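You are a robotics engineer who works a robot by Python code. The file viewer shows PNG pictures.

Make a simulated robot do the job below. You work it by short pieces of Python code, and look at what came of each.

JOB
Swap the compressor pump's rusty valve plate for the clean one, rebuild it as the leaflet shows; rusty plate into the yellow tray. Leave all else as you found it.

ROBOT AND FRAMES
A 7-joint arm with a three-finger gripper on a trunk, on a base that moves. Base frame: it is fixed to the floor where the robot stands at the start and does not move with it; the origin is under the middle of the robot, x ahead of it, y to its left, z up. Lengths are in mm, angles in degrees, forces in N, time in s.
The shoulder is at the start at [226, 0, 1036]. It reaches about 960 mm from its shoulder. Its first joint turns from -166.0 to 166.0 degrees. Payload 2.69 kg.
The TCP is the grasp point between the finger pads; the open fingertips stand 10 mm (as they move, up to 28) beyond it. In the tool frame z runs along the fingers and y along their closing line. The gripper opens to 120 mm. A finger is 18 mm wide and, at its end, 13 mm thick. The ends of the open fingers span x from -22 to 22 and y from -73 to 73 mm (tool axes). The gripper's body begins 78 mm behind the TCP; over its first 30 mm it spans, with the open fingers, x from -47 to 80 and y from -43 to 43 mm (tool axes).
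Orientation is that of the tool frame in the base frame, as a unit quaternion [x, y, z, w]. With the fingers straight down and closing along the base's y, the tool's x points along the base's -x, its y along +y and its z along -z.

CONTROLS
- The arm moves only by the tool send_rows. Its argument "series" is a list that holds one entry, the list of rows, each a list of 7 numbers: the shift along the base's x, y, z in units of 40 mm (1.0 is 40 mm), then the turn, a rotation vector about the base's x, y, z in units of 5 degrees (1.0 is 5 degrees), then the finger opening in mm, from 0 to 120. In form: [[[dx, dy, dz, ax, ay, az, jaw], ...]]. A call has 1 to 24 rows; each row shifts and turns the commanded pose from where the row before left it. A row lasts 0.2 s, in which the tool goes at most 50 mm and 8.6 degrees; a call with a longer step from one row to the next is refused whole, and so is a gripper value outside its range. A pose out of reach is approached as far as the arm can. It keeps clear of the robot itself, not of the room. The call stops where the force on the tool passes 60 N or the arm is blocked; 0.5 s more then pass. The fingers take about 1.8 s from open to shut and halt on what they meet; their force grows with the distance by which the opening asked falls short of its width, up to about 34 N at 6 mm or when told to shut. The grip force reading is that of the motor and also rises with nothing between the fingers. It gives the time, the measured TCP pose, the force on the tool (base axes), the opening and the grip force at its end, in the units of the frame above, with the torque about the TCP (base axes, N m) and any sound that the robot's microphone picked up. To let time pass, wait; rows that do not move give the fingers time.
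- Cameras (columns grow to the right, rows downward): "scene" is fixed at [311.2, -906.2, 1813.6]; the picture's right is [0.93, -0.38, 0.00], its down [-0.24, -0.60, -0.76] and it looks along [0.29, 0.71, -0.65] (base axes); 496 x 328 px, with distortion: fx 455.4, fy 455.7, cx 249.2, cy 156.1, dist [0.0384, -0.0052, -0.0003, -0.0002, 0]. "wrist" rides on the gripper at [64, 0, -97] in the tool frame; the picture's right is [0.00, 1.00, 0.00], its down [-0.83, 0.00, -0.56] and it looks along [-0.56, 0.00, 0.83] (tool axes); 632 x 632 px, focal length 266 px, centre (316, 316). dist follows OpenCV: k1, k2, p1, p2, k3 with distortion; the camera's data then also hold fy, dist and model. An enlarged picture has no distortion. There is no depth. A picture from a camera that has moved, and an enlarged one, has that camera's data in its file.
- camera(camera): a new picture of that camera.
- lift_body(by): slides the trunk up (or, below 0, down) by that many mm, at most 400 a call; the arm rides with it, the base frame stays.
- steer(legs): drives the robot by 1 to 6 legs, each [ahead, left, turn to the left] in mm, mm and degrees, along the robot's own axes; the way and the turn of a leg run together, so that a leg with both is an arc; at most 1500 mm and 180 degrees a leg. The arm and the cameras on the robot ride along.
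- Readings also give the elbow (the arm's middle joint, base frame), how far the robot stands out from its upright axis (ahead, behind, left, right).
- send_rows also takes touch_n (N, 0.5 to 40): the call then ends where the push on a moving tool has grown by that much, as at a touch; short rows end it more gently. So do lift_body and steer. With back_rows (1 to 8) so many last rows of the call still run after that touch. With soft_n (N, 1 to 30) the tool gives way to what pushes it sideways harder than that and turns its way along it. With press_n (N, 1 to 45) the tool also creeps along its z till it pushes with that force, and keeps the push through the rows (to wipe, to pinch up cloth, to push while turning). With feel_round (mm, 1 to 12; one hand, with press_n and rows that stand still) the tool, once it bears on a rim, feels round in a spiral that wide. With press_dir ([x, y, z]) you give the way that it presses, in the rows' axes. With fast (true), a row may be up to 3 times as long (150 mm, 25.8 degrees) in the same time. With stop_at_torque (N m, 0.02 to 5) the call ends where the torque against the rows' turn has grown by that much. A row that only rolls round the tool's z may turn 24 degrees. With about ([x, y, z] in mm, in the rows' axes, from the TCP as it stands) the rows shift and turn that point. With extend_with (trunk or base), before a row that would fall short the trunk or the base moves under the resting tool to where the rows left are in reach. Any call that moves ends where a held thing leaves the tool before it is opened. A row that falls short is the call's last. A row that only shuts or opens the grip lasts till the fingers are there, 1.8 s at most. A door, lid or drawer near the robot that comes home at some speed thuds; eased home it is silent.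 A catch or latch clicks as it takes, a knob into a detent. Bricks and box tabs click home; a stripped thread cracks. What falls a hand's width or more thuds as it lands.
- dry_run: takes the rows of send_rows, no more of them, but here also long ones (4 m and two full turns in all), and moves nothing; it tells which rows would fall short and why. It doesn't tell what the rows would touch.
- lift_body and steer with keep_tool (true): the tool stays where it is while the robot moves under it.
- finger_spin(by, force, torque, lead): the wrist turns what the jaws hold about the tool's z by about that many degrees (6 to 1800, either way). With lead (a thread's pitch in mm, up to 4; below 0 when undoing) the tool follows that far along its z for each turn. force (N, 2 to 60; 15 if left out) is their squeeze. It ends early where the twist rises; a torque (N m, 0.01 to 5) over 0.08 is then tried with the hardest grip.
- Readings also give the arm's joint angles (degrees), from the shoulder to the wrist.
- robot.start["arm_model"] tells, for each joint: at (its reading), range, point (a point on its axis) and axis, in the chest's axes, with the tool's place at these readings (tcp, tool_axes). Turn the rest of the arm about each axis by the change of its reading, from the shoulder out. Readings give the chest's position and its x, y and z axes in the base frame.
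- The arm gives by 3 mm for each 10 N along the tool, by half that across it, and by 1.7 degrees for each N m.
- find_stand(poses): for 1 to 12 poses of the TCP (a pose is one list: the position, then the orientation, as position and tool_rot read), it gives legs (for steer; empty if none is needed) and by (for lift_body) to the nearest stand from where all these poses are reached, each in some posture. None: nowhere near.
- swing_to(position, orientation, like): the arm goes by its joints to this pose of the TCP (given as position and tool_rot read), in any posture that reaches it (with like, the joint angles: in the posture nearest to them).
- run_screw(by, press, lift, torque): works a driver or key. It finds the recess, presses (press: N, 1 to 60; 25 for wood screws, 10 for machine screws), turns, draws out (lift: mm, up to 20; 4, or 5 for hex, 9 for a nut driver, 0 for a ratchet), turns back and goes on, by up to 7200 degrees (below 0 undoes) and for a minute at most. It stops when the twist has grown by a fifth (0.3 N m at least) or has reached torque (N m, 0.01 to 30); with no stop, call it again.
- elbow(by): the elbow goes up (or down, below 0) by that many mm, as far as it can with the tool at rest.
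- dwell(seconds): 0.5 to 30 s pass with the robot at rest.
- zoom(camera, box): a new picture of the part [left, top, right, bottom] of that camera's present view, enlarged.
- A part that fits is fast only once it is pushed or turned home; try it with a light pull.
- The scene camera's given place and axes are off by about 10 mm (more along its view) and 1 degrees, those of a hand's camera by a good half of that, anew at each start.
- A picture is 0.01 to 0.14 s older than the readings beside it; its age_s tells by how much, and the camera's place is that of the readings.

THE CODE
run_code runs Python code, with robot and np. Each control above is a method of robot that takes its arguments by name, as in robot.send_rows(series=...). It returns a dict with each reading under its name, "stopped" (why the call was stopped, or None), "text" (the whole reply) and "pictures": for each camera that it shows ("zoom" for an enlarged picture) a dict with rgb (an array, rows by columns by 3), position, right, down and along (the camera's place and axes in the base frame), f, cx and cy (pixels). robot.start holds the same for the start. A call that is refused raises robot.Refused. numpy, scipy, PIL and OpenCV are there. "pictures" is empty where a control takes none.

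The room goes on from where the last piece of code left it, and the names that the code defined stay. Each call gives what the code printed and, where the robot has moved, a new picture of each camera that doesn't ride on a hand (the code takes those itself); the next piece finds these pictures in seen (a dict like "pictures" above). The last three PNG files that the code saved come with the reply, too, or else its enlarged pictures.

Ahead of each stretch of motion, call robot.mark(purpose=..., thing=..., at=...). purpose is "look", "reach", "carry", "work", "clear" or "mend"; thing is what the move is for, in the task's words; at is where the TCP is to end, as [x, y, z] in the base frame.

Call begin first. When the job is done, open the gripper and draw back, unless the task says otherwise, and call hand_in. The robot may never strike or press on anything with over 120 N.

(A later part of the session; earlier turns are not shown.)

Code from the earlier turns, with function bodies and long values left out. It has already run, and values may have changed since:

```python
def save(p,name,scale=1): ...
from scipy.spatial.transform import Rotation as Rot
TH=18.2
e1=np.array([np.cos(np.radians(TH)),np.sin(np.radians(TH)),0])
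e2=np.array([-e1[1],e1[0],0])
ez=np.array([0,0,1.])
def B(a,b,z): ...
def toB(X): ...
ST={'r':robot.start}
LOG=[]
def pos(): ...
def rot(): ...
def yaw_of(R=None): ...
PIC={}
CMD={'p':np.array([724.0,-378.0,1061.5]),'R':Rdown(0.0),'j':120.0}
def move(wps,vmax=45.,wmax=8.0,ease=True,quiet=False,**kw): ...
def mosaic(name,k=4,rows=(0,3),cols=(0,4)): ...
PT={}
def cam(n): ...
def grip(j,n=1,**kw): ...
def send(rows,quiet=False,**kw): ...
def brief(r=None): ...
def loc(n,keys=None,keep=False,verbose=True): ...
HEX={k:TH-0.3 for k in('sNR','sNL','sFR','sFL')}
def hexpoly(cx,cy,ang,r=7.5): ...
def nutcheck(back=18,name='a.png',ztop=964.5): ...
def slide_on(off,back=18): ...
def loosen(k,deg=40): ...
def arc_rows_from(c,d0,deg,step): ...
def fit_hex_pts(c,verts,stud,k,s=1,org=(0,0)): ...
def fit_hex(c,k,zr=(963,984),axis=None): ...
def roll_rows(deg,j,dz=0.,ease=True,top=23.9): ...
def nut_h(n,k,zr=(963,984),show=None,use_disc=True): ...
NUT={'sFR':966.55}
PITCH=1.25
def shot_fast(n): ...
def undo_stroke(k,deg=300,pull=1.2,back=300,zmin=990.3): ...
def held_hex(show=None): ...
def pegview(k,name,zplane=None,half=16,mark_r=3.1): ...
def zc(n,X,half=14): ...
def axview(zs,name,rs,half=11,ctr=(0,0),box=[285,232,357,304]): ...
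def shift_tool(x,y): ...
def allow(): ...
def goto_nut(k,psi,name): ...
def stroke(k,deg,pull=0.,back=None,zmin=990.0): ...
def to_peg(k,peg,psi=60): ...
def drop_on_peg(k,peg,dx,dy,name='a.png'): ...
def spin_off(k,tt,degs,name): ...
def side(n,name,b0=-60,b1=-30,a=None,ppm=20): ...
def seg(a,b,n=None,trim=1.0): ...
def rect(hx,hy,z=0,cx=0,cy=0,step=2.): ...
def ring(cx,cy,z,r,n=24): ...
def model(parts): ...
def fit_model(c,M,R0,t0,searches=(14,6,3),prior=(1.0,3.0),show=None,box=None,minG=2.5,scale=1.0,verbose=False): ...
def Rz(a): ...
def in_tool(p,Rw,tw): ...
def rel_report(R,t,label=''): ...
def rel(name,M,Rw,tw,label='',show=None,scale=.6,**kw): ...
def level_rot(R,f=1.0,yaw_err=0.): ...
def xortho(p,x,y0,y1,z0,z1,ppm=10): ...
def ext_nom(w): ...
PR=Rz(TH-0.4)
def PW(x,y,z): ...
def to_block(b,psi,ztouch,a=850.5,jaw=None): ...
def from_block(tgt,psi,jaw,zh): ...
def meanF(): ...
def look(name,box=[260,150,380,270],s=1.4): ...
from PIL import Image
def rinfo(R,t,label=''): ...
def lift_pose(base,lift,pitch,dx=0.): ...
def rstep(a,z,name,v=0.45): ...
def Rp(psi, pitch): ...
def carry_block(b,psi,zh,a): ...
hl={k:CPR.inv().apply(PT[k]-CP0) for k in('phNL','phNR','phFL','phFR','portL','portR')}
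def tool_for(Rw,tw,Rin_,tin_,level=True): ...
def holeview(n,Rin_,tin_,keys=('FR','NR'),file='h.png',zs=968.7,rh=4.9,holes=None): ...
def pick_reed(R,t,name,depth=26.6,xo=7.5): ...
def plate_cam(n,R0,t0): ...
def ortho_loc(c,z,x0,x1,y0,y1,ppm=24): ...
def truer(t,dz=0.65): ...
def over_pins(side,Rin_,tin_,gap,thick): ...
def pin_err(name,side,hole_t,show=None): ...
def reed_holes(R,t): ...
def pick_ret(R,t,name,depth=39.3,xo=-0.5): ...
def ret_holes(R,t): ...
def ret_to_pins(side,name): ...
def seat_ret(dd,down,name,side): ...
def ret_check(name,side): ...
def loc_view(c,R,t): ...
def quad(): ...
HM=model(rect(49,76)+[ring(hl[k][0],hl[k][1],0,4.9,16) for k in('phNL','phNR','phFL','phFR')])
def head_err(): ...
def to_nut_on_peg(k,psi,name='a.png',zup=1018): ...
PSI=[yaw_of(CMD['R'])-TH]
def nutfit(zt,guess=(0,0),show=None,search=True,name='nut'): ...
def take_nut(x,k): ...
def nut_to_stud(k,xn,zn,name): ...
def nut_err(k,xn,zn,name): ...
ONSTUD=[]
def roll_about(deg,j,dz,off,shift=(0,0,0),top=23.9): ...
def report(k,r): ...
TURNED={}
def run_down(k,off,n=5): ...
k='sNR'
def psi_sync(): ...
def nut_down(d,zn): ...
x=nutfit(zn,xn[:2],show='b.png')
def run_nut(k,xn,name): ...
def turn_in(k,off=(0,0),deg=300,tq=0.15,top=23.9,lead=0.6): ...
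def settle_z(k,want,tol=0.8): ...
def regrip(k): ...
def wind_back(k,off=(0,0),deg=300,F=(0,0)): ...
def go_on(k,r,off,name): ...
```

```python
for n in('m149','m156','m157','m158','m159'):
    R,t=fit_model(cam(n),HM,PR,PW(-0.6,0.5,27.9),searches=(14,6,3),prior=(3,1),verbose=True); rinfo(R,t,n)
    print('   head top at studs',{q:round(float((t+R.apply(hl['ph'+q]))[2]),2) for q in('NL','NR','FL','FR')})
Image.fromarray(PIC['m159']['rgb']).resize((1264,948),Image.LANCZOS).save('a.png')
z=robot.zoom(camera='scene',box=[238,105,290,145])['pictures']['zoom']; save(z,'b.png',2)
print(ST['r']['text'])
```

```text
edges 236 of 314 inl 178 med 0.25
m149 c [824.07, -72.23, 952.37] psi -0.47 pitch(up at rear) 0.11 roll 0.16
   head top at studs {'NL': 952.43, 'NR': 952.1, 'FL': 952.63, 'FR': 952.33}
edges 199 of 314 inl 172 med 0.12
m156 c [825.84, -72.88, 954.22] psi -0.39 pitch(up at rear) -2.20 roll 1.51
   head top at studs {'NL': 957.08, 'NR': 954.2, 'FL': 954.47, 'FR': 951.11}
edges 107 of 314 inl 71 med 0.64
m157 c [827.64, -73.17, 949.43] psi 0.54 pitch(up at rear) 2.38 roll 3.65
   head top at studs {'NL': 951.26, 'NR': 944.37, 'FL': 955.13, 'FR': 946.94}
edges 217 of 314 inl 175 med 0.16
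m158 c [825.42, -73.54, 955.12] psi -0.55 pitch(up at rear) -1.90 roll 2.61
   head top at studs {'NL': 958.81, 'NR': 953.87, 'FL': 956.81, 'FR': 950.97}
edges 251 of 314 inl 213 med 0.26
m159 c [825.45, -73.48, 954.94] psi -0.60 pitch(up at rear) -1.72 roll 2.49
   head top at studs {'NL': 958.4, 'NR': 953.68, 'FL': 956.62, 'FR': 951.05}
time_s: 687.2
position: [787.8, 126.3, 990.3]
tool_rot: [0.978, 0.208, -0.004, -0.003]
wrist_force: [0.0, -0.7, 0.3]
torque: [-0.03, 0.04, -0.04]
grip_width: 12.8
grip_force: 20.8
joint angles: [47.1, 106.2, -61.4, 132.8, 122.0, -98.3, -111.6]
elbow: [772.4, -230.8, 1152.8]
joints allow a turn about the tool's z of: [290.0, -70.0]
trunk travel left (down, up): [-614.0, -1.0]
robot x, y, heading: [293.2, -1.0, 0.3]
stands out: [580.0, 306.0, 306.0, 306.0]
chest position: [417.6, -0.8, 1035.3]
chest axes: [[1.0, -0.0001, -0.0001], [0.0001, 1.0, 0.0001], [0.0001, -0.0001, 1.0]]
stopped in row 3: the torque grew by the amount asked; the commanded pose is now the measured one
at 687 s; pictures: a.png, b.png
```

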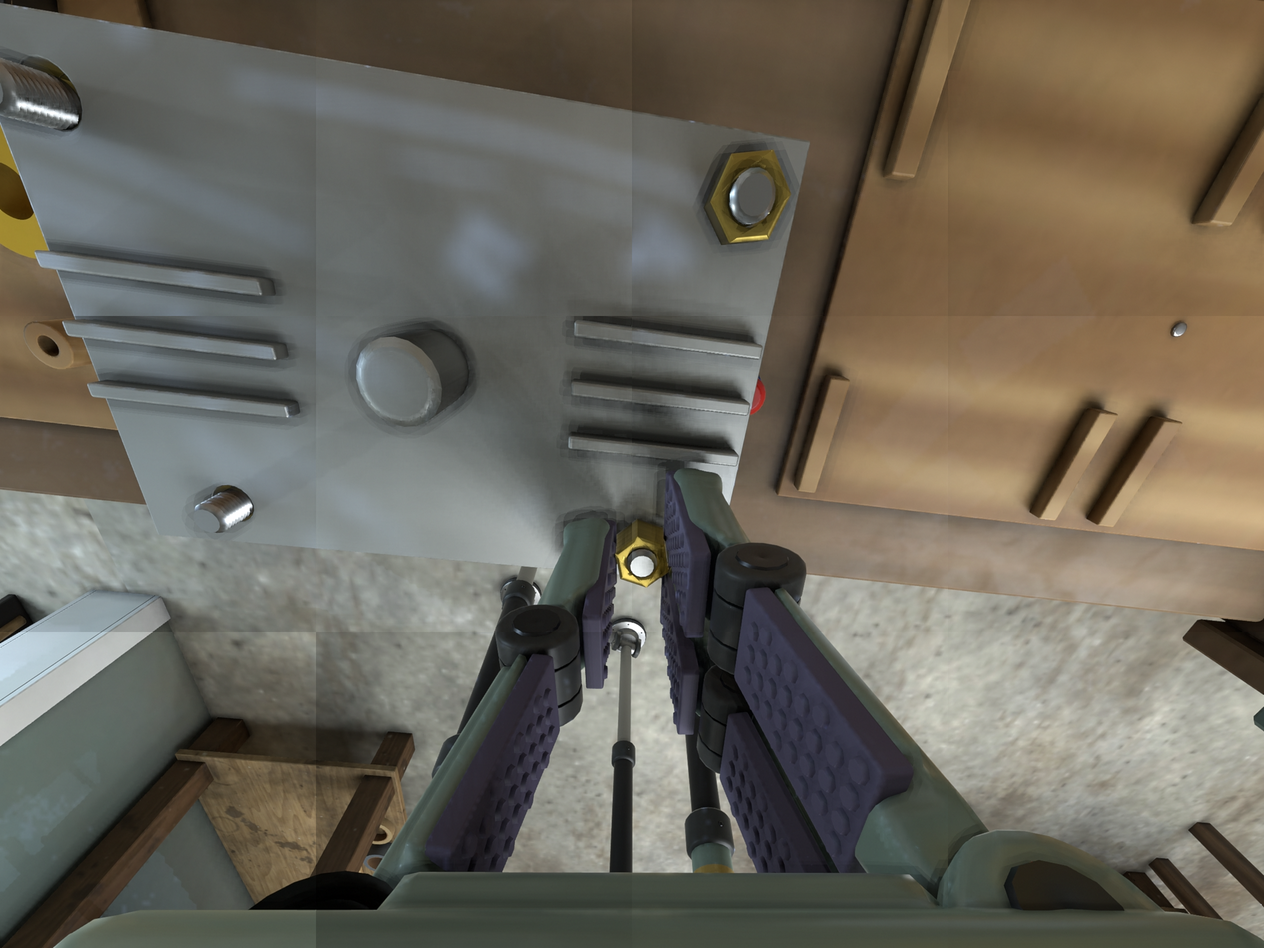

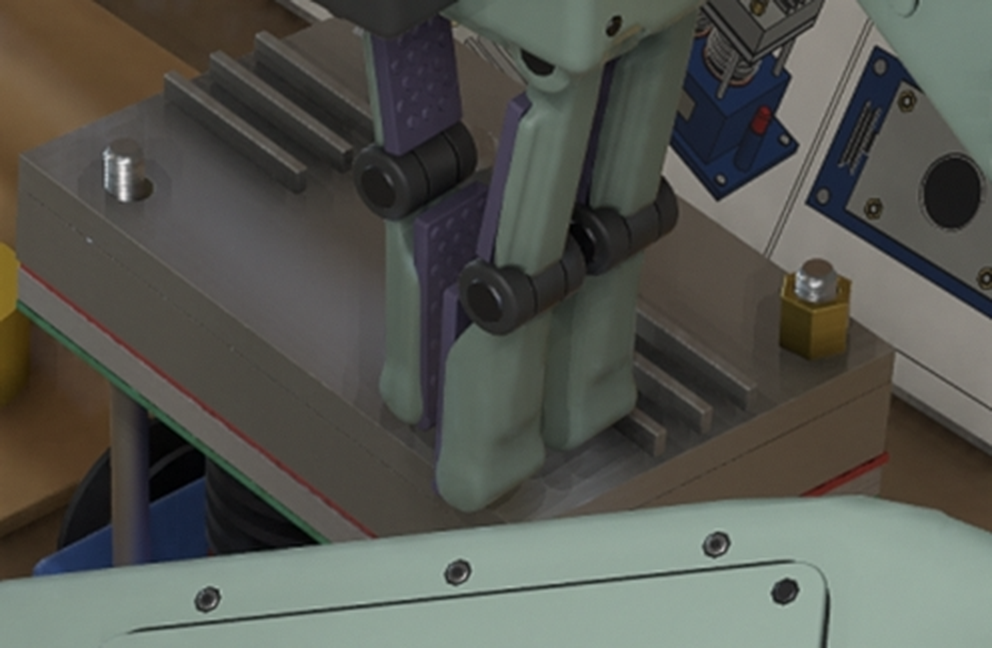

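```python
def head_state(n,init=None,show=None):
    best=None
    for R0,t0 in ([init] if init else [])+[(PR,PW(-0.6,0.5,27.8))]:
        R,t=fit_model(cam(n),HM,R0,t0,searches=(16,8,4,3),prior=(2,1),show=show,scale=.5)
        if best is None: best=(R,t)
    R,t=best; hz={q:round(float((t+R.apply(hl['ph'+q]))[2]),2) for q in('NL','NR','FL','FR')}; rinfo(R,t,n); print('   head top at studs',hz); return R,t
def turn_out(k,deg,top=23.9,j=8):
    r=send(roll_about(deg,j,0.6*PITCH*deg/360,(0,0),top=top),quiet=True); PSI[0]+=deg; NUT[k]+=PITCH*deg/360; TURNED[k]-=deg; report(k,r); return r
HS=fit_model(cam('m159'),HM,PR,PW(-0.6,0.5,27.9),searches=(14,6,3),prior=(3,1))
robot.mark(purpose='mend',thing='near right nut (ease it)',at=(PT[k]*[1,1,0]+990*ez).tolist())
NUT['sNR']=966.7
r=turn_out('sNR',36,top=12); grip(21,quiet=True)
k='sFR'; NUT[k]=963.4; s=toB(PT[k]); c=toB(CMD['p']); psi_sync(); y0=PSI[0]
robot.mark(purpose='mend',thing='far right nut (back it off)',at=(PT[k]*[1,1,0]+990*ez).tolist())
move([(B(c[0],c[1],1004),None,21,10),(B(s[0]-1.5,s[1]+0.3,1004),TH+150.8,21,22),(B(s[0]-1.5,s[1]+0.3,991.5),None,None,7)]); psi_sync()
m=mosaic('m160'); tt=loc('m160'); HS=head_state('m160',HS,'b.png'); print(nut_h('m160',k,(961,968),'a.png'))
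```

```text
sNR top 966.83 t 688.5 w 11.9 F [-1.9 -1.9  0. ] Tz 0.03 m [ 787.2 -126.   989. ] m-c [-0.6  0.1 -1.4] q7 -145.6 None []
t 692.3 B [ 859.5 -137.   989.9] yaw 169.09 tilt -0.35 -0.22 F(B) [-0.1  1.3  0.1] T [-0.04, 0.01, 0.0] w 21.6 gf 0.1 stop None
    meas-cmd(B) [-1.3  0.8 -1.6] cmdB [ 860.9 -137.8  991.5] q [44.0, 109.3, -69.1, 121.0, 117.6, -97.0, -86.9] elb [ 675.7 -443.3 1167.6]
m160 true [859.7, -137.96, 990.34] yaw 169.08 true-cmd [-1.16, -0.19, -1.16] true-meas [ 0.2 -1.   0.4] {'sNR': [0.5, -0.1], 'sFL': [-0.4, 0.0]}
m160 c [825.33, -73.16, 955.03] psi -0.52 pitch(up at rear) -2.16 roll 2.21
   head top at studs {'NL': 958.53, 'NR': 954.33, 'FL': 956.1, 'FR': 951.15}
({'z': np.float64(964.22), 'ang': np.float64(41.6), 'd': [0.32, 0.11], 'score': np.float64(2.1)}, array([-0.2, -0.2,  0. ]))
at 692 s; pictures: scene, b.png, a.png
```

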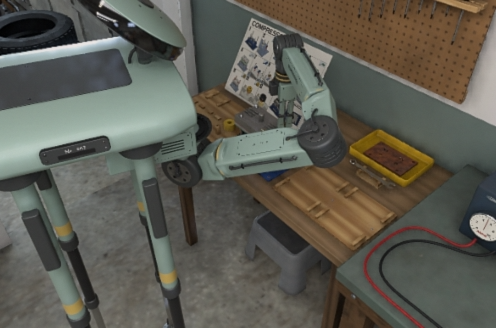

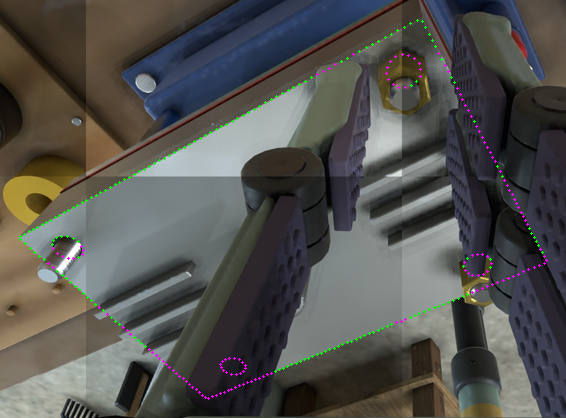

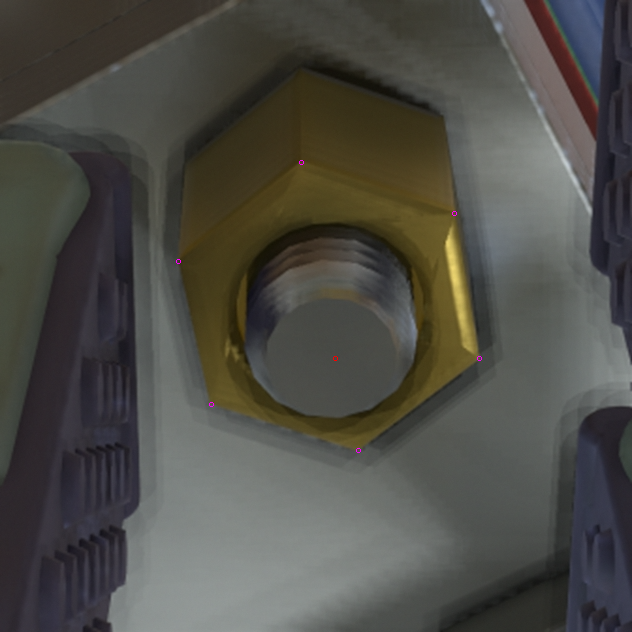

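```python
move([(CMD['p']+2.3*e1-0.2*e2+0.2*ez,TH+161.4,20)],ease=False,quiet=True); psi_sync(); brief()
grip(8,quiet=True); brief()
r=turn_out(k,54,top=14)
m=mosaic('m161'); tt=loc('m161'); HS=head_state('m161',HS); print(nut_h('m161',k,(961,968),'a.png'))
def wind_fwd(k,deg):
    want=max(990.4,NUT[k]+23.5); ez_=np.clip(np.mean([l[1][2] for l in LOG[-3:]]),-1.5,2.5); F=ST['r']['wrist_force']
    r=send([[0,0,0,0,0,0,20.]]+roll_about(-deg,20,want-ez_-CMD['p'][2],(0,0),[F[0]*.25,F[1]*.25,0]),quiet=True); PSI[0]-=deg
    return (not r['stopped']) and regrip(k)
if wind_fwd(k,300):
    r=turn_out(k,210)
    m=mosaic('m162'); tt=loc('m162'); HS=head_state('m162',HS,'b.png'); print(nut_h('m162',k,(961,968),'a.png'))
```

```text
t 693.3 B [ 862.9 -138.   989.8] yaw -180.00 tilt -0.18 -0.18 F(B) [-0.2  0.2  0.7] T [0.02, -0.02, 0.03] w 19.7 gf 0.0 stop None
t 694.5 B [ 862.  -137.3  991.5] yaw 179.77 tilt -0.07 -0.22 F(B) [0.9 0.4 3.2] T [0.0, -0.05, -0.04] w 12.0 gf 16.4 stop None
    ['mean force: [-0.01, 1.29, 0.47]']
sFR top 963.59 t 695.4 w 7.2 F [0.2 0.3 2.1] Tz -0.04 m [ 862.1 -137.8  992.6] m-c [0. 0. 0.] q7 -101.6 stopped in row 3: the held thing left the tool; the commanded pose is now the measured one []
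m161 true [862.16, -137.57, 992.66] yaw -174.90 true-cmd [0.06, 0.18, 0.06] true-meas [0.1 0.2 0.1] {'sNL': [-0.0, -0.4], 'sFL': [-0.2, 0.2]}
m161 c [825.36, -72.35, 954.67] psi -0.36 pitch(up at rear) -2.26 roll 1.91
   head top at studs {'NL': 957.95, 'NR': 954.32, 'FL': 955.33, 'FR': 951.08}
({'z': np.float64(961.12), 'ang': np.float64(46.6), 'd': [0.06, 0.19], 'score': np.float64(1.67)}, None)
sFR top 964.32 t 702.1 w 7.9 F [ 1.1 -0.5 -0.9] Tz -0.04 m [ 862.5 -137.8  992. ] m-c [0. 0. 0.] q7 140.1 stopped in row 4: the held thing left the tool; the commanded pose is now the measured one []
m162 true [861.6, -138.79, 993.17] yaw -58.41 true-cmd [-0.92, -1.01, 1.17] true-meas [-0.9 -1.   1.2] {'sNR': [-0.3, 0.1]}
m162 c [825.78, -73.55, 955.2] psi -0.66 pitch(up at rear) -1.93 roll 2.33
   head top at studs {'NL': 958.66, 'NR': 954.24, 'FL': 956.56, 'FR': 951.35}
({'z': np.float64(964.54), 'ang': np.float64(42.1), 'd': [-0.24, 0.35], 'score': np.float64(1.81)}, array([ 0.3, -0.2,  0. ]))
at 702 s; pictures: scene, b.png, a.png
```

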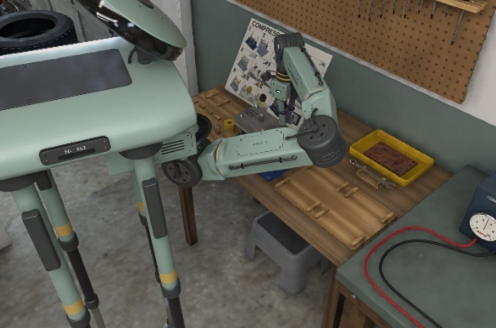

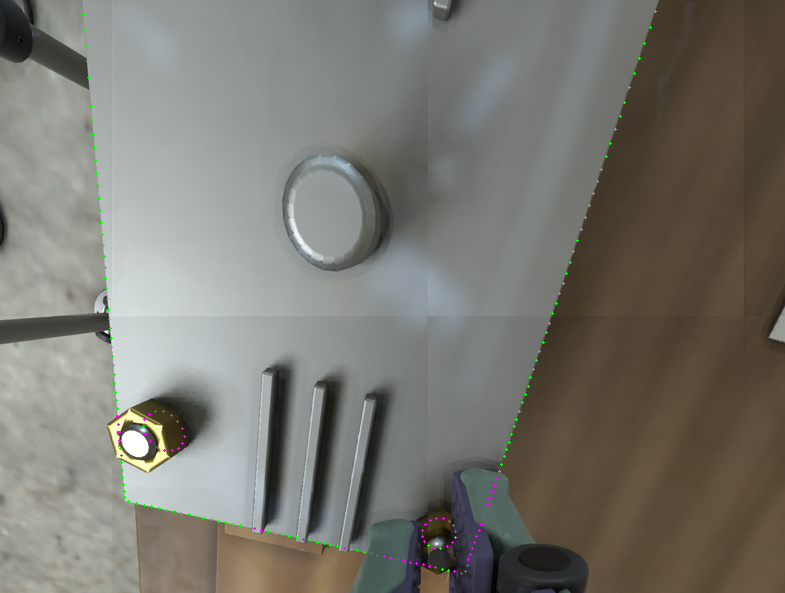

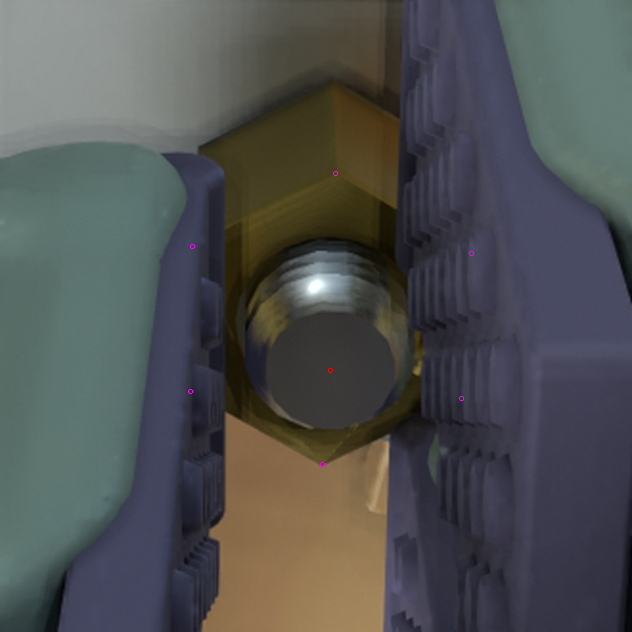

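```python
psi_sync(); print(PSI); NUT[k]=963.4; TURNED[k]=1910
grip(20,quiet=True)
lat=(PT[k]-tt)*[1,1,0]
move([(CMD['p']+0.7*lat+(985.5-0.5*(tt[2]+pos()[2]))*ez,TH-78,20,3)],ease=False); psi_sync()
m=mosaic('m163'); tt=loc('m163')
grip(6,quiet=True); brief()
r=turn_out(k,72,top=12,j=6)
m=mosaic('m164'); tt=loc('m164'); HS=head_state('m164',HS,'b.png'); print(nut_h('m164',k,(961,968),'a.png'))
```

```text
[np.float64(283.39036812594577)]
t 704.2 B [ 862.5 -139.1  986.3] yaw -59.90 tilt -0.48 0.19 F(B) [-0.3  0.1 -0.4] T [0.03, -0.03, -0.02] w 20.0 gf 0.0 stop None
    meas-cmd(B) [-0.6 -1.9  2.5] cmdB [ 863.  -137.3  983.8] q [44.2, 109.4, -69.9, 120.9, 117.3, -96.2, 141.5] elb [ 676.5 -443.4 1164.9]
m163 true [862.63, -139.54, 986.03] yaw -59.88 true-cmd [-0.41, -2.26, 2.26] true-meas [ 0.1 -0.4 -0.3] {'sNR': [0.1, 0.1]}
t 705.2 B [ 862.5 -139.1  986.3] yaw -59.90 tilt -0.31 0.18 F(B) [-0.2 -0.8 -0.3] T [-0.02, -0.06, -0.03] w 13.0 gf 23.0 stop None
    ['mean force: [0.41, 0.2, 0.2]']
sFR top 963.65 t 707.0 w 12.8 F [1.9 0.9 0.2] Tz -0.18 m [ 862.8 -138.8  986.6] m-c [-0.2 -1.6  2.7] q7 72.4 None []
m164 true [863.09, -139.21, 986.13] yaw 11.13 true-cmd [0.04, -1.93, 2.21] true-meas [ 0.3 -0.4 -0.5] {'sFR': [0.2, -0.2], 'sFL': [-0.2, 0.3]}
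m164 c [825.7, -73.51, 955.17] psi -0.61 pitch(up at rear) -2.17 roll 2.40
   head top at studs {'NL': 958.85, 'NR': 954.3, 'FL': 956.44, 'FR': 951.08}
({'z': np.float64(964.18), 'ang': np.float64(42.7), 'd': [-0.27, -0.19], 'score': np.float64(2.26)}, array([0.1, 0.1, 0. ]))
at 707 s; pictures: scene, b.png, a.png
```

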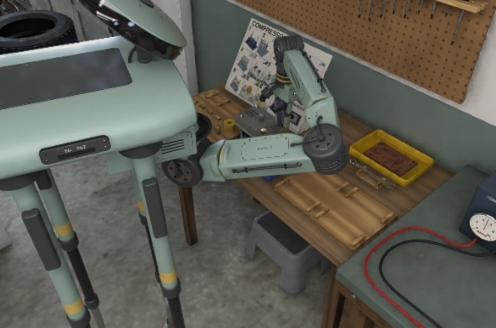

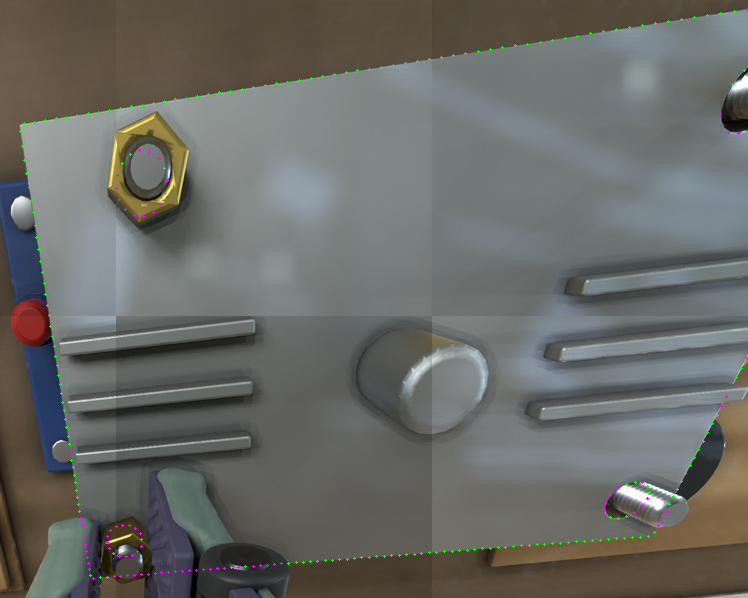

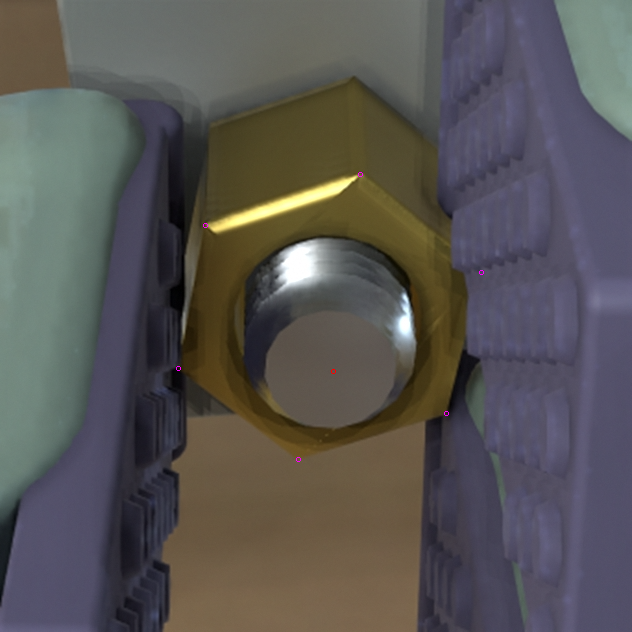

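```python
print('NR',nut_h('m164','sNR',(963,970),None))
psi_sync(); PSI[0]=(PSI[0]+180)%360-180; NUT[k]=963.4
lat=(PT[k]-tt)*[1,1,0]
send([[0,0,0,0,0,0,20.]]+roll_about(-77.5-PSI[0],20,-2.2,(0,0),0.7*lat,top=16),quiet=True); PSI[0]=-77.5; brief()
grip(0,quiet=True); brief()
for dg in(8,8):
    r=turn_out(k,dg,top=4,j=0)
m=mosaic('m165'); tt=loc('m165'); print(nut_h('m165',k,(961,968),'a.png'))
```

```text
NR ({'z': np.float64(963.86), 'ang': np.float64(43.0), 'd': [-0.04, 0.13], 'score': np.float64(2.36)}, None)
t 709.0 B [ 862.  -139.5  986.1] yaw -59.75 tilt -0.26 -0.23 F(B) [ 0.  -0.6  3. ] T [-0.02, 0.01, 0.05] w 19.5 gf 0.1 stop None
t 710.0 B [ 861.4 -137.3  984.6] yaw -59.49 tilt 0.09 0.08 F(B) [-1.  -0.5 -0.8] T [0.0, 0.05, 0.08] w 12.1 gf 33.8 stop None
    ['mean force: [-0.19, -1.04, 1.05]']
sFR top 963.43 t 710.9 w 12.1 F [-2.1 -1.6  0. ] Tz -0.29 m [ 861.5 -137.7  984.6] m-c [-1.  -1.2  2.9] q7 134.7 None []
sFR top 963.46 t 711.8 w 12.1 F [-0.7 -4.2 -0.4] Tz -0.27 m [ 861.6 -137.7  984.6] m-c [-0.9 -1.2  2.8] q7 127.4 None []
m165 true [861.77, -138.5, 984.55] yaw -44.54 true-cmd [-0.76, -2.02, 2.8] true-meas [ 0.2 -0.8 -0. ] {'sNR': [0.5, -0.4], 'sFR': [-0.9, 0.5]}
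({'z': np.float64(964.43), 'ang': np.float64(52.9), 'd': [-0.24, 0.34], 'score': np.float64(2.17)}, None)
at 712 s; pictures: scene, a.png
```

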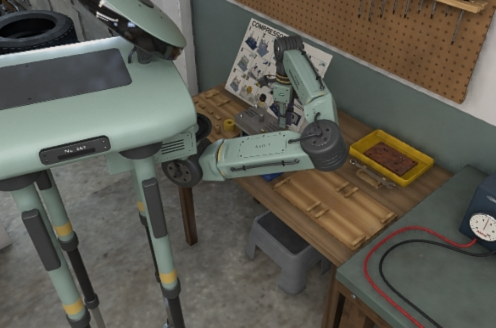

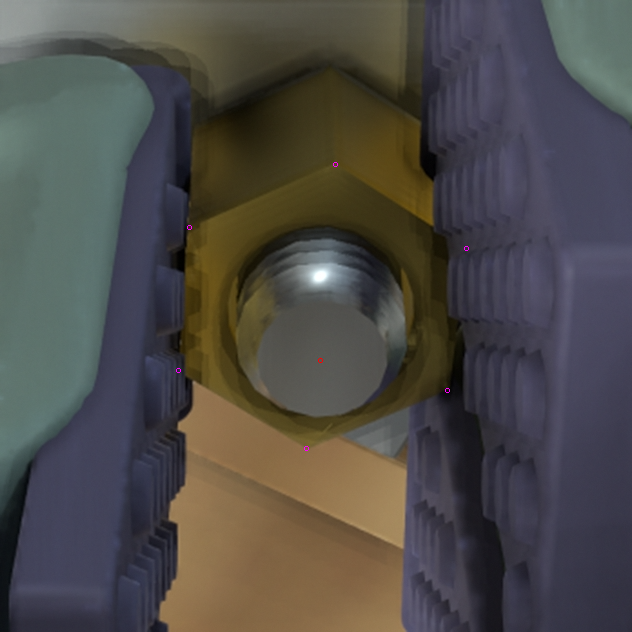

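```python
r=turn_out(k,58,top=9,j=0)
m=mosaic('m166'); tt=loc('m166'); HS=head_state('m166',HS); print(nut_h('m166',k,(961,968),'a.png'), PSI)
```

```text
sFR top 963.66 t 713.7 w 12.1 F [-0.6 -3.9  2.1] Tz -0.06 m [ 862.5 -138.3  983.1] m-c [ 0.  -1.8  1.2] q7 69.7 None []
m166 true [862.86, -138.86, 984.04] yaw 14.36 true-cmd [0.33, -2.38, 2.16] true-meas [ 0.3 -0.5  0.9] {'sFR': [-0.2, 0.2]}
m166 c [825.23, -73.66, 954.45] psi -0.24 pitch(up at rear) -1.99 roll 1.89
   head top at studs {'NL': 957.54, 'NR': 953.94, 'FL': 955.27, 'FR': 951.05}
({'z': np.float64(964.12), 'ang': np.float64(51.8), 'd': [-0.12, -0.13], 'score': np.float64(2.21)}, array([0.1, 0.1, 0. ])) [-3.5]
at 714 s; pictures: scene, a.png
```

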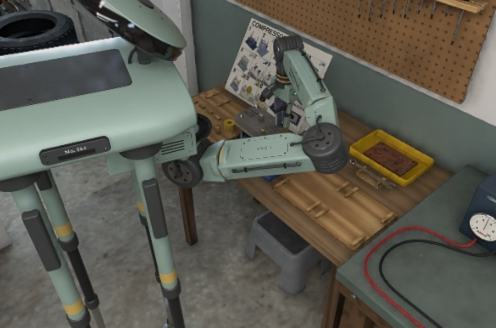

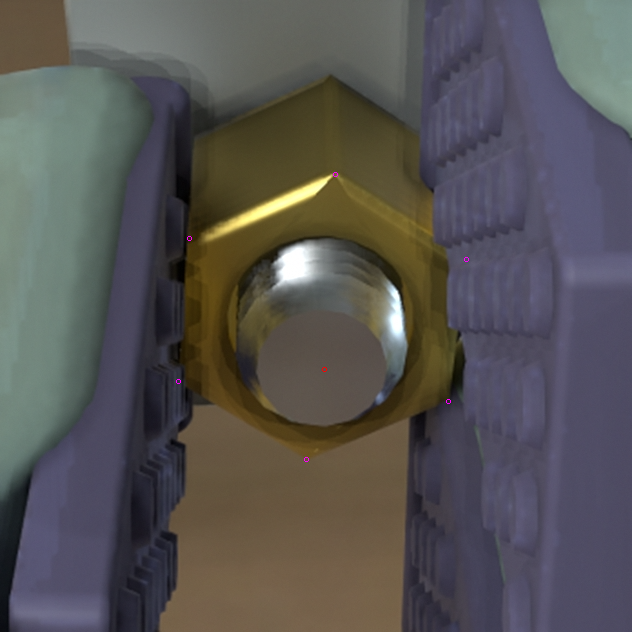

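```python
def settle_vis(k,want,name,tol=0.6):
    for i in range(2):
        mosaic(name); tt=loc(name,verbose=False); X=pos() if tt is None else 0.65*tt+0.35*pos()
        e=X[2]-want; lat=(PT[k]-X)*[1,1,0]; print('   settle: dz %.2f lat'%e,toB(lat)[:2].round(2))
        if abs(e)<=tol+0.3*i and np.linalg.norm(lat)<1.6: break
        move([(CMD['p']-0.8*e*ez+lat*0.7*(np.linalg.norm(lat)>0.9),None,None)],ease=False,quiet=True)
send([[0,0,0,0,0,0,20.]]+roll_about(-68.2-PSI[0],20,4.9,(0,0),0.5*e2,top=18),quiet=True); PSI[0]=-68.2
settle_vis(k,988.9,'m167'); grip(8,quiet=True); brief()
r=turn_out(k,250)
m=mosaic('m168'); tt=loc('m168'); HS=head_state('m168',(Rot.from_rotvec((HS[0]*PR.inv()).as_rotvec()*0.2)*PR,PW(-0.4,0.3,28.2)),'b.png'); print(nut_h('m168',k,(961,968),'a.png'), PSI)
```

```text
settle: dz 0.00 lat [ 0.1 -0.6]
t 716.8 B [ 862.3 -137.4  989. ] yaw -50.41 tilt -0.16 -0.17 F(B) [ 0.5 -0.7  1. ] T [-0.02, 0.0, 0.04] w 13.4 gf 24.7 stop None
    ['mean force: [-0.72, -0.24, 0.03]']
sFR top 964.53 t 719.6 w 12.7 F [ 3.   0.7 -0.1] Tz -0.09 m [ 862.5 -137.7  989.5] m-c [ 0.  -1.7  2.2] q7 -115.3 None []
m168 true [862.95, -137.15, 988.7] yaw -160.48 true-cmd [0.42, -1.17, 1.4] true-meas [ 0.4  0.5 -0.8] {'sNL': [-0.2, -0.2], 'sFL': [-0.1, -0.1]}
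m168 c [824.85, -72.83, 953.02] psi -0.52 pitch(up at rear) -0.75 roll 0.39
   head top at studs {'NL': 953.87, 'NR': 953.1, 'FL': 952.96, 'FR': 952.15}
({'z': np.float64(964.19), 'ang': np.float64(14.7), 'd': [0.65, 0.26], 'score': np.float64(1.93)}, None) [181.8]
at 720 s; pictures: scene, b.png, a.png
```

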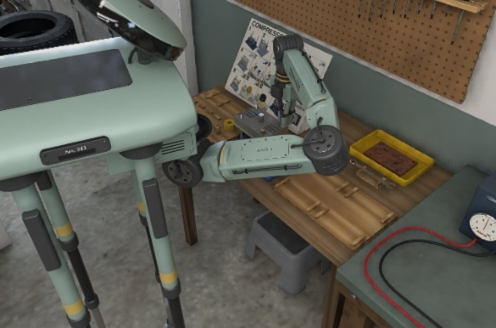

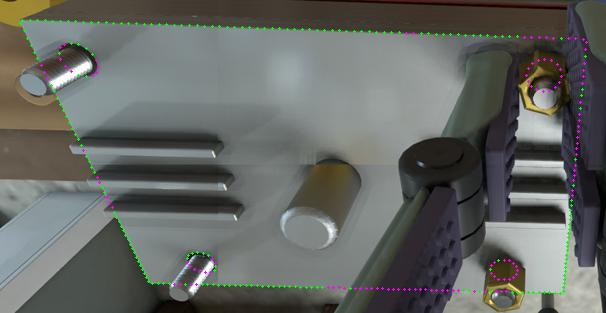

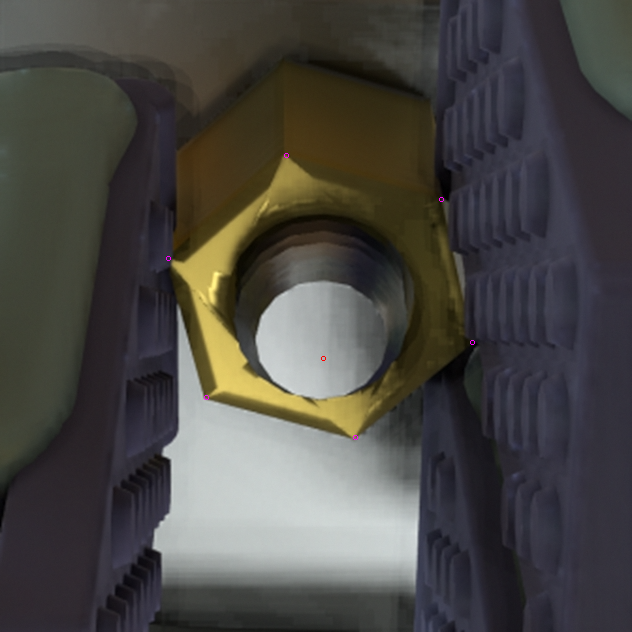

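```python
send([[0,0,0,0,0,0,20.]]+roll_about(134.7-PSI[0],20,-0.2,(0,0),-0.3*e1-0.5*e2,top=18),quiet=True); PSI[0]=134.7
settle_vis(k,988.8,'m169'); print(nut_h('m169',k,(961,968),None)); grip(7,quiet=True); brief()
r=turn_out(k,70,top=12,j=7)
m=mosaic('m170'); tt=loc('m170'); HS=head_state('m170',None,'b.png'); print(nut_h('m170',k,(961,968),'a.png'), PSI)
```

```text
settle: dz -0.09 lat [0.8 0.3]
({'z': np.float64(965.0), 'ang': np.float64(16.0), 'd': [0.33, -0.07], 'score': np.float64(2.27)}, array([-0.4, -0.3,  0. ]))
t 722.9 B [ 862.8 -138.4  989. ] yaw 152.71 tilt 0.34 0.33 F(B) [2.2 2.9 3.2] T [0.06, -0.05, -0.01] w 11.9 gf 20.5 stop None
    ['mean force: [1.13, 1.89, 2.24]']
sFR top 964.77 t 724.7 w 11.9 F [2.  3.  3.8] Tz -0.02 m [ 862.4 -138.3  989.2] m-c [ 0.1 -1.8  2. ] q7 -137.9 None []
m170 true [861.98, -137.54, 988.81] yaw -137.48 true-cmd [-0.25, -1.06, 1.58] true-meas [-0.4  0.7 -0.4] {'sNL': [-0.1, -0.4], 'sFR': [-0.1, 0.2]}
m170 c [823.96, -72.67, 952.76] psi -0.63 pitch(up at rear) -0.10 roll -0.12
   head top at studs {'NL': 952.69, 'NR': 952.89, 'FL': 952.56, 'FR': 952.9}
({'z': np.float64(963.55), 'ang': np.float64(27.3), 'd': [-0.12, -0.21], 'score': np.float64(2.0)}, array([-0. , -0.1,  0. ])) [204.7]
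at 725 s; pictures: scene, b.png, a.png
```

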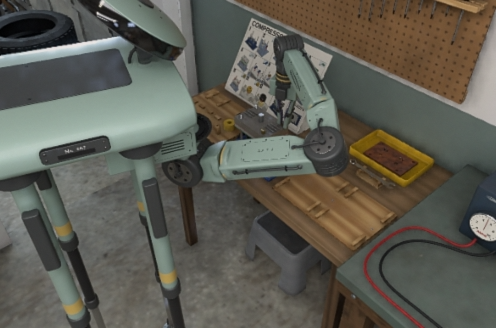

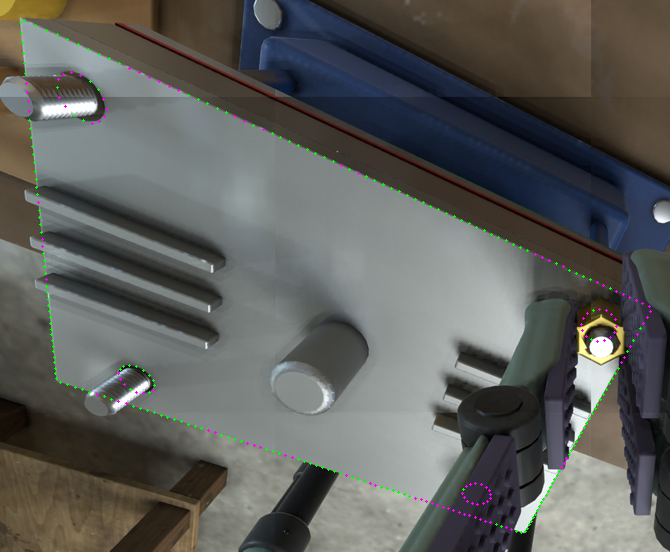

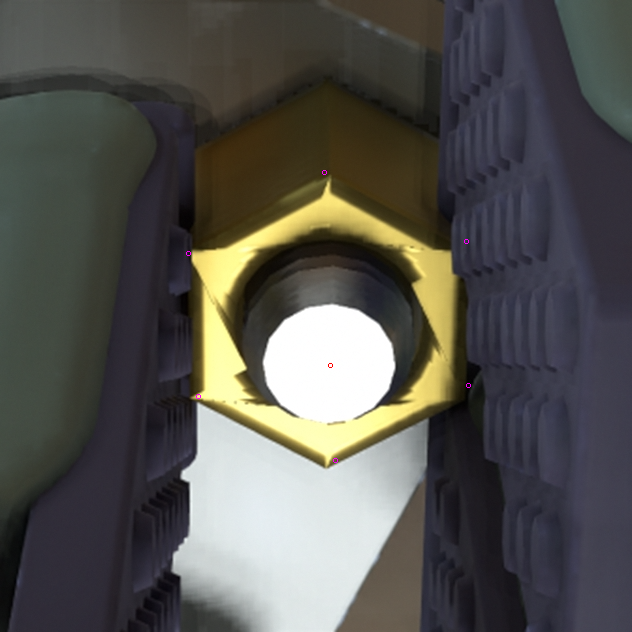

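```python
HEX['sFR']=24.7; TURNED['sFR']=1503
robot.mark(purpose='clear',thing='far right nut',at=(CMD['p']+14*ez).tolist())
grip(21,quiet=True)
k='sNR'; NUT[k]=966.3; TURNED[k]=1073; s=toB(PT[k]); c=toB(CMD['p']); psi_sync()
robot.mark(purpose='reach',thing='near right nut',at=(PT[k]*[1,1,0]+990*ez).tolist())
move([(B(c[0],c[1],1002),None,21,10),(B(s[0],s[1]+0.8,1002),TH+223,21,22),(B(s[0],s[1]+0.8,989.0),None,20,7)]); psi_sync()
settle_vis(k,990.4,'m171'); print(nut_h('m171',k,(963,970),'b.png'))
robot.mark(purpose='work',thing='near right nut (run it down)',at=(PT[k]*[1,1,0]+989.5*ez).tolist())
grip(8,quiet=True); brief()
r=turn_in(k,deg=300)
m=mosaic('m172'); tt=loc('m172'); print(nut_h('m172',k,(961,968),'a.png'), PSI,TURNED)
```

```text
t 727.8 B [ 786.4 -127.9  989.2] yaw -119.07 tilt 0.11 0.02 F(B) [-0.   0.6  0.3] T [-0.01, 0.0, -0.01] w 20.1 gf 0.0 stop None
    meas-cmd(B) [ 0.  -2.2  0.2] cmdB [ 786.4 -125.7  989. ] q [45.9, 103.8, -59.9, 132.9, 121.0, -101.1, -147.1] elb [ 670.2 -460.7 1135.5]
   settle: dz -1.02 lat [0.3 1.1]
   settle: dz 0.16 lat [-0.5 -0.1]
({'z': np.float64(966.61), 'ang': np.float64(45.1), 'd': [0.17, -0.02], 'score': np.float64(2.48)}, array([-0.1,  0.1,  0. ]))
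t 729.2 B [ 786.7 -126.4  990.2] yaw -118.98 tilt -0.02 0.11 F(B) [-2.8  2.   0.1] T [0.04, 0.07, -0.02] w 12.4 gf 22.5 stop None
    ['mean force: [-1.03, 0.4, 0.05]']
sNR top 965.26 t 732.5 w 11.9 F [-0.5 -1.   0.1] Tz 0.01 m [ 786.7 -126.9  988.5] m-c [ 0.1 -1.9 -0.7] q7 148.3 None []
m172 true [786.23, -127.06, 988.68] yaw -59.04 true-cmd [-0.36, -2.1, -0.51] true-meas [-0.5 -0.2  0.2] {'sFR': [0.0, -0.1]}
({'z': np.float64(965.43), 'ang': np.float64(43.6), 'd': [0.37, 0.19], 'score': np.float64(2.17)}, None) [np.float64(-76.99999999999997)] {'sFR': 1503, 'sNR': 1373}
at 732 s; pictures: scene, b.png, a.png
```

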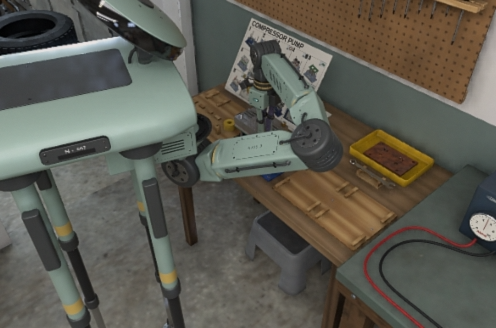

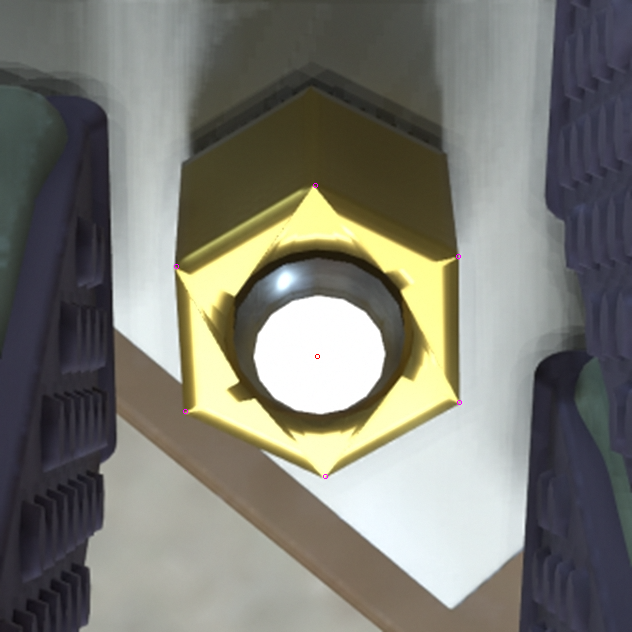

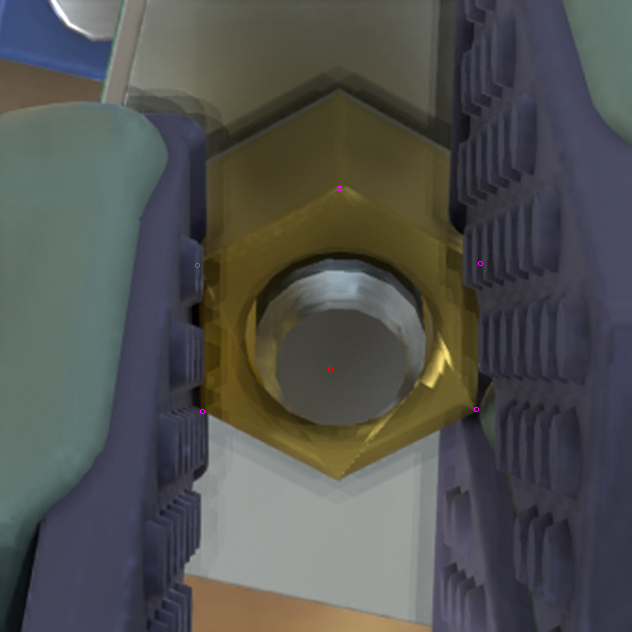

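```python
def wind_back_v(k,deg,want,name):
    ez_=np.clip(np.mean([l[1][2] for l in LOG[-3:]]),-1.5,2.5); F=ST['r']['wrist_force']
    r=send([[0,0,0,0,0,0,20.]]+roll_about(deg,20,want-ez_-CMD['p'][2],(0,0),[F[0]*.25,F[1]*.25,0]),quiet=True); PSI[0]+=deg
    settle_vis(k,want,name); r=grip(8,quiet=True)
    ok=(11.5<r['grip_width']<14.2) and np.linalg.norm(r['wrist_force'])<8
    if not ok: brief()
    return ok
NUT[k]=965.4
if wind_back_v(k,300,989.8,'m173'):
    r=turn_in(k,deg=205,top=20)
m=mosaic('m174'); tt=loc('m174'); HS=head_state('m174',None,'b.png'); print(nut_h('m174',k,(961,968),'a.png'), PSI)
```

```text
settle: dz 0.82 lat [1.1 0.7]
   settle: dz 0.31 lat [ 0.5 -0.1]
sNR top 964.69 t 740.3 w 11.8 F [-2.2 -2.8 -0.6] Tz 0.01 m [ 786.2 -126.5  990.5] m-c [-1.  -1.8  2.4] q7 53.7 None []
m174 true [786.66, -127.12, 989.46] yaw 36.53 true-cmd [-0.53, -2.4, 1.34] true-meas [ 0.4 -0.6 -1. ] {'sNL': [-0.9, -0.6], 'sNR': [-0.0, 0.5], 'post': [0.7, -0.1]}
m174 c [824.01, -72.97, 953.18] psi -0.72 pitch(up at rear) -0.20 roll -0.03
   head top at studs {'NL': 953.27, 'NR': 953.29, 'FL': 953.01, 'FR': 953.14}
({'z': np.float64(964.96), 'ang': np.float64(19.3), 'd': [0.08, -0.08], 'score': np.float64(2.32)}, array([0. , 0.1, 0. ])) [np.float64(18.00000000000003)]
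at 740 s; pictures: scene, b.png, a.png
```

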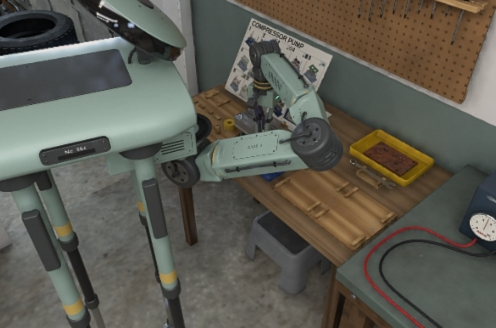

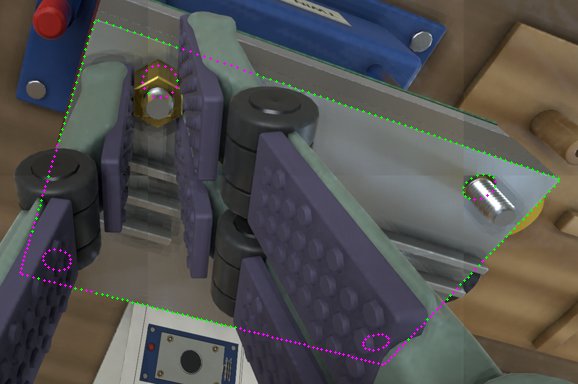

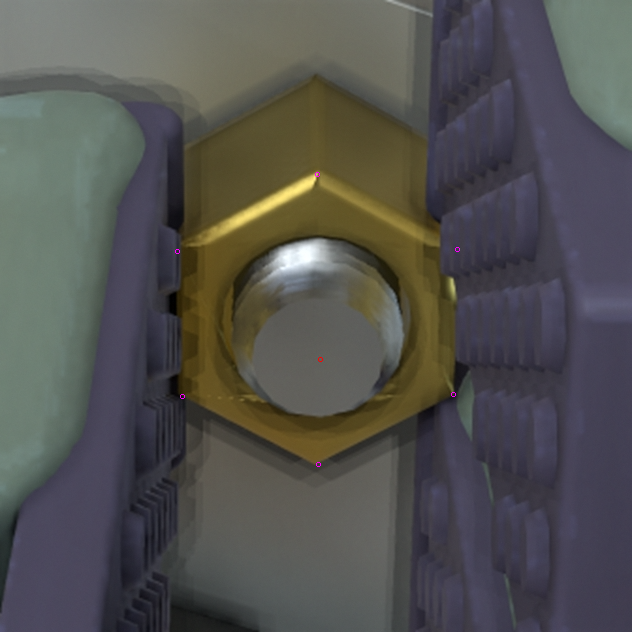

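```python
r=turn_in(k,deg=96,top=7,tq=0.08,lead=0.8); psi_sync()
m=mosaic('m175'); tt=loc('m175'); HS=head_state('m175',None,'b.png'); print(nut_h('m175',k,(961,968),'a.png'), PSI, TURNED)
```

```text
sNR top 964.43 t 744.0 w 11.8 F [ 0.8 -0.7  0.3] Tz -0.07 m [ 786.6 -126.2  988.5] m-c [0. 0. 0.] q7 126.8 stopped in row 12: the torque grew by the amount asked; the commanded pose is now the measured one []
m175 true [785.87, -126.98, 989.13] yaw -36.57 true-cmd [-0.76, -0.77, 0.63] true-meas [-0.8 -0.8  0.6] {'sNL': [0.2, 0.2], 'sNR': [-0.5, -0.2]}
m175 c [824.07, -73.06, 952.82] psi -0.55 pitch(up at rear) 0.32 roll 0.60
   head top at studs {'NL': 953.15, 'NR': 951.99, 'FL': 953.71, 'FR': 952.42}
({'z': np.float64(964.92), 'ang': np.float64(5.6), 'd': [-0.16, -0.01], 'score': np.float64(1.92)}, array([0.1, 0. , 0. ])) [np.float64(-54.670515926476796)] {'sFR': 1503, 'sNR': 1651.1}
at 744 s; pictures: scene, b.png, a.png
```

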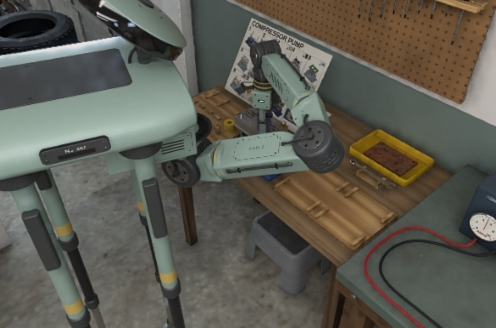

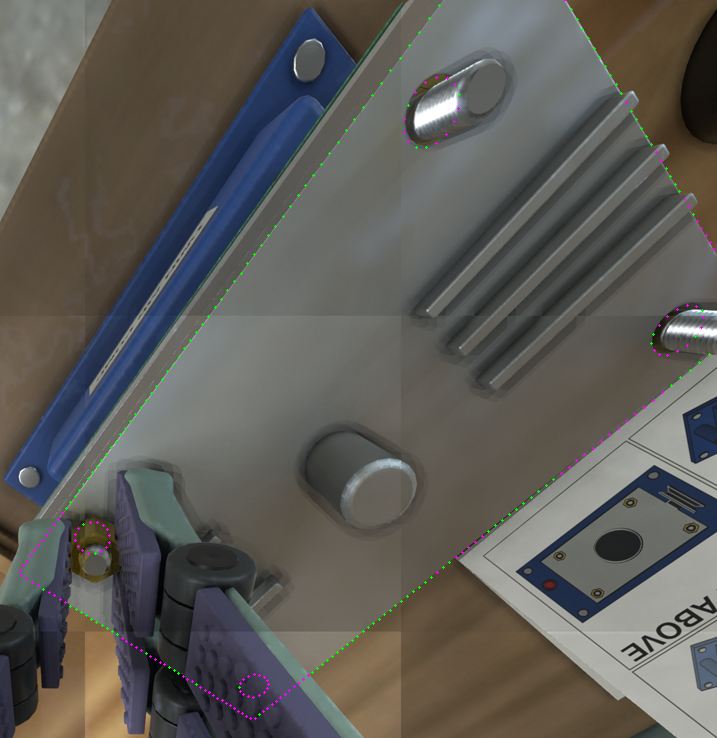

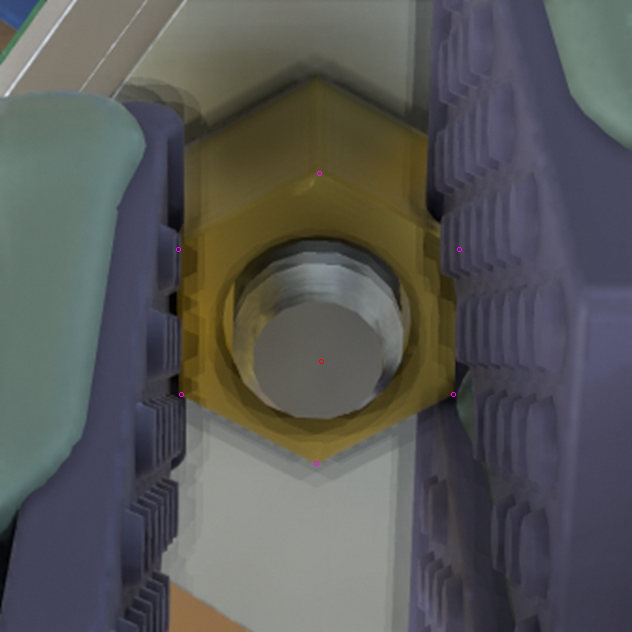

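```python
r=turn_out(k,55,top=10); psi_sync()
m=mosaic('m176'); tt=loc('m176'); HS=head_state('m176',None,'b.png'); print(nut_h('m176',k,(961,968),'a.png'), PSI, TURNED)
```

```text
sNR top 964.63 t 745.7 w 11.8 F [-0.8 -1.   0.3] Tz -0.03 m [ 786.9 -126.3  988.7] m-c [ 0.3 -0.1  0.1] q7 74.6 None []
m176 true [786.76, -127.15, 988.78] yaw 18.62 true-cmd [0.12, -0.94, 0.16] true-meas [-0.2 -0.8  0.1] {'sNL': [0.3, 0.7], 'sNR': [-0.3, -0.2], 'sFR': [0.1, -0.6], 'sFL': [-0.3, 0.4], 'post': [-0.2, -0.4]}
m176 c [824.47, -72.67, 952.27] psi -0.50 pitch(up at rear) -0.02 roll 0.36
   head top at studs {'NL': 952.61, 'NR': 951.89, 'FL': 952.67, 'FR': 951.91}
({'z': np.float64(965.01), 'ang': np.float64(0.7), 'd': [-0.05, 0.11], 'score': np.float64(2.29)}, array([ 0. , -0.1,  0. ])) [np.float64(0.3294840735232043)] {'sFR': 1503, 'sNR': 1596.1}
at 746 s; pictures: scene, b.png, a.png
```

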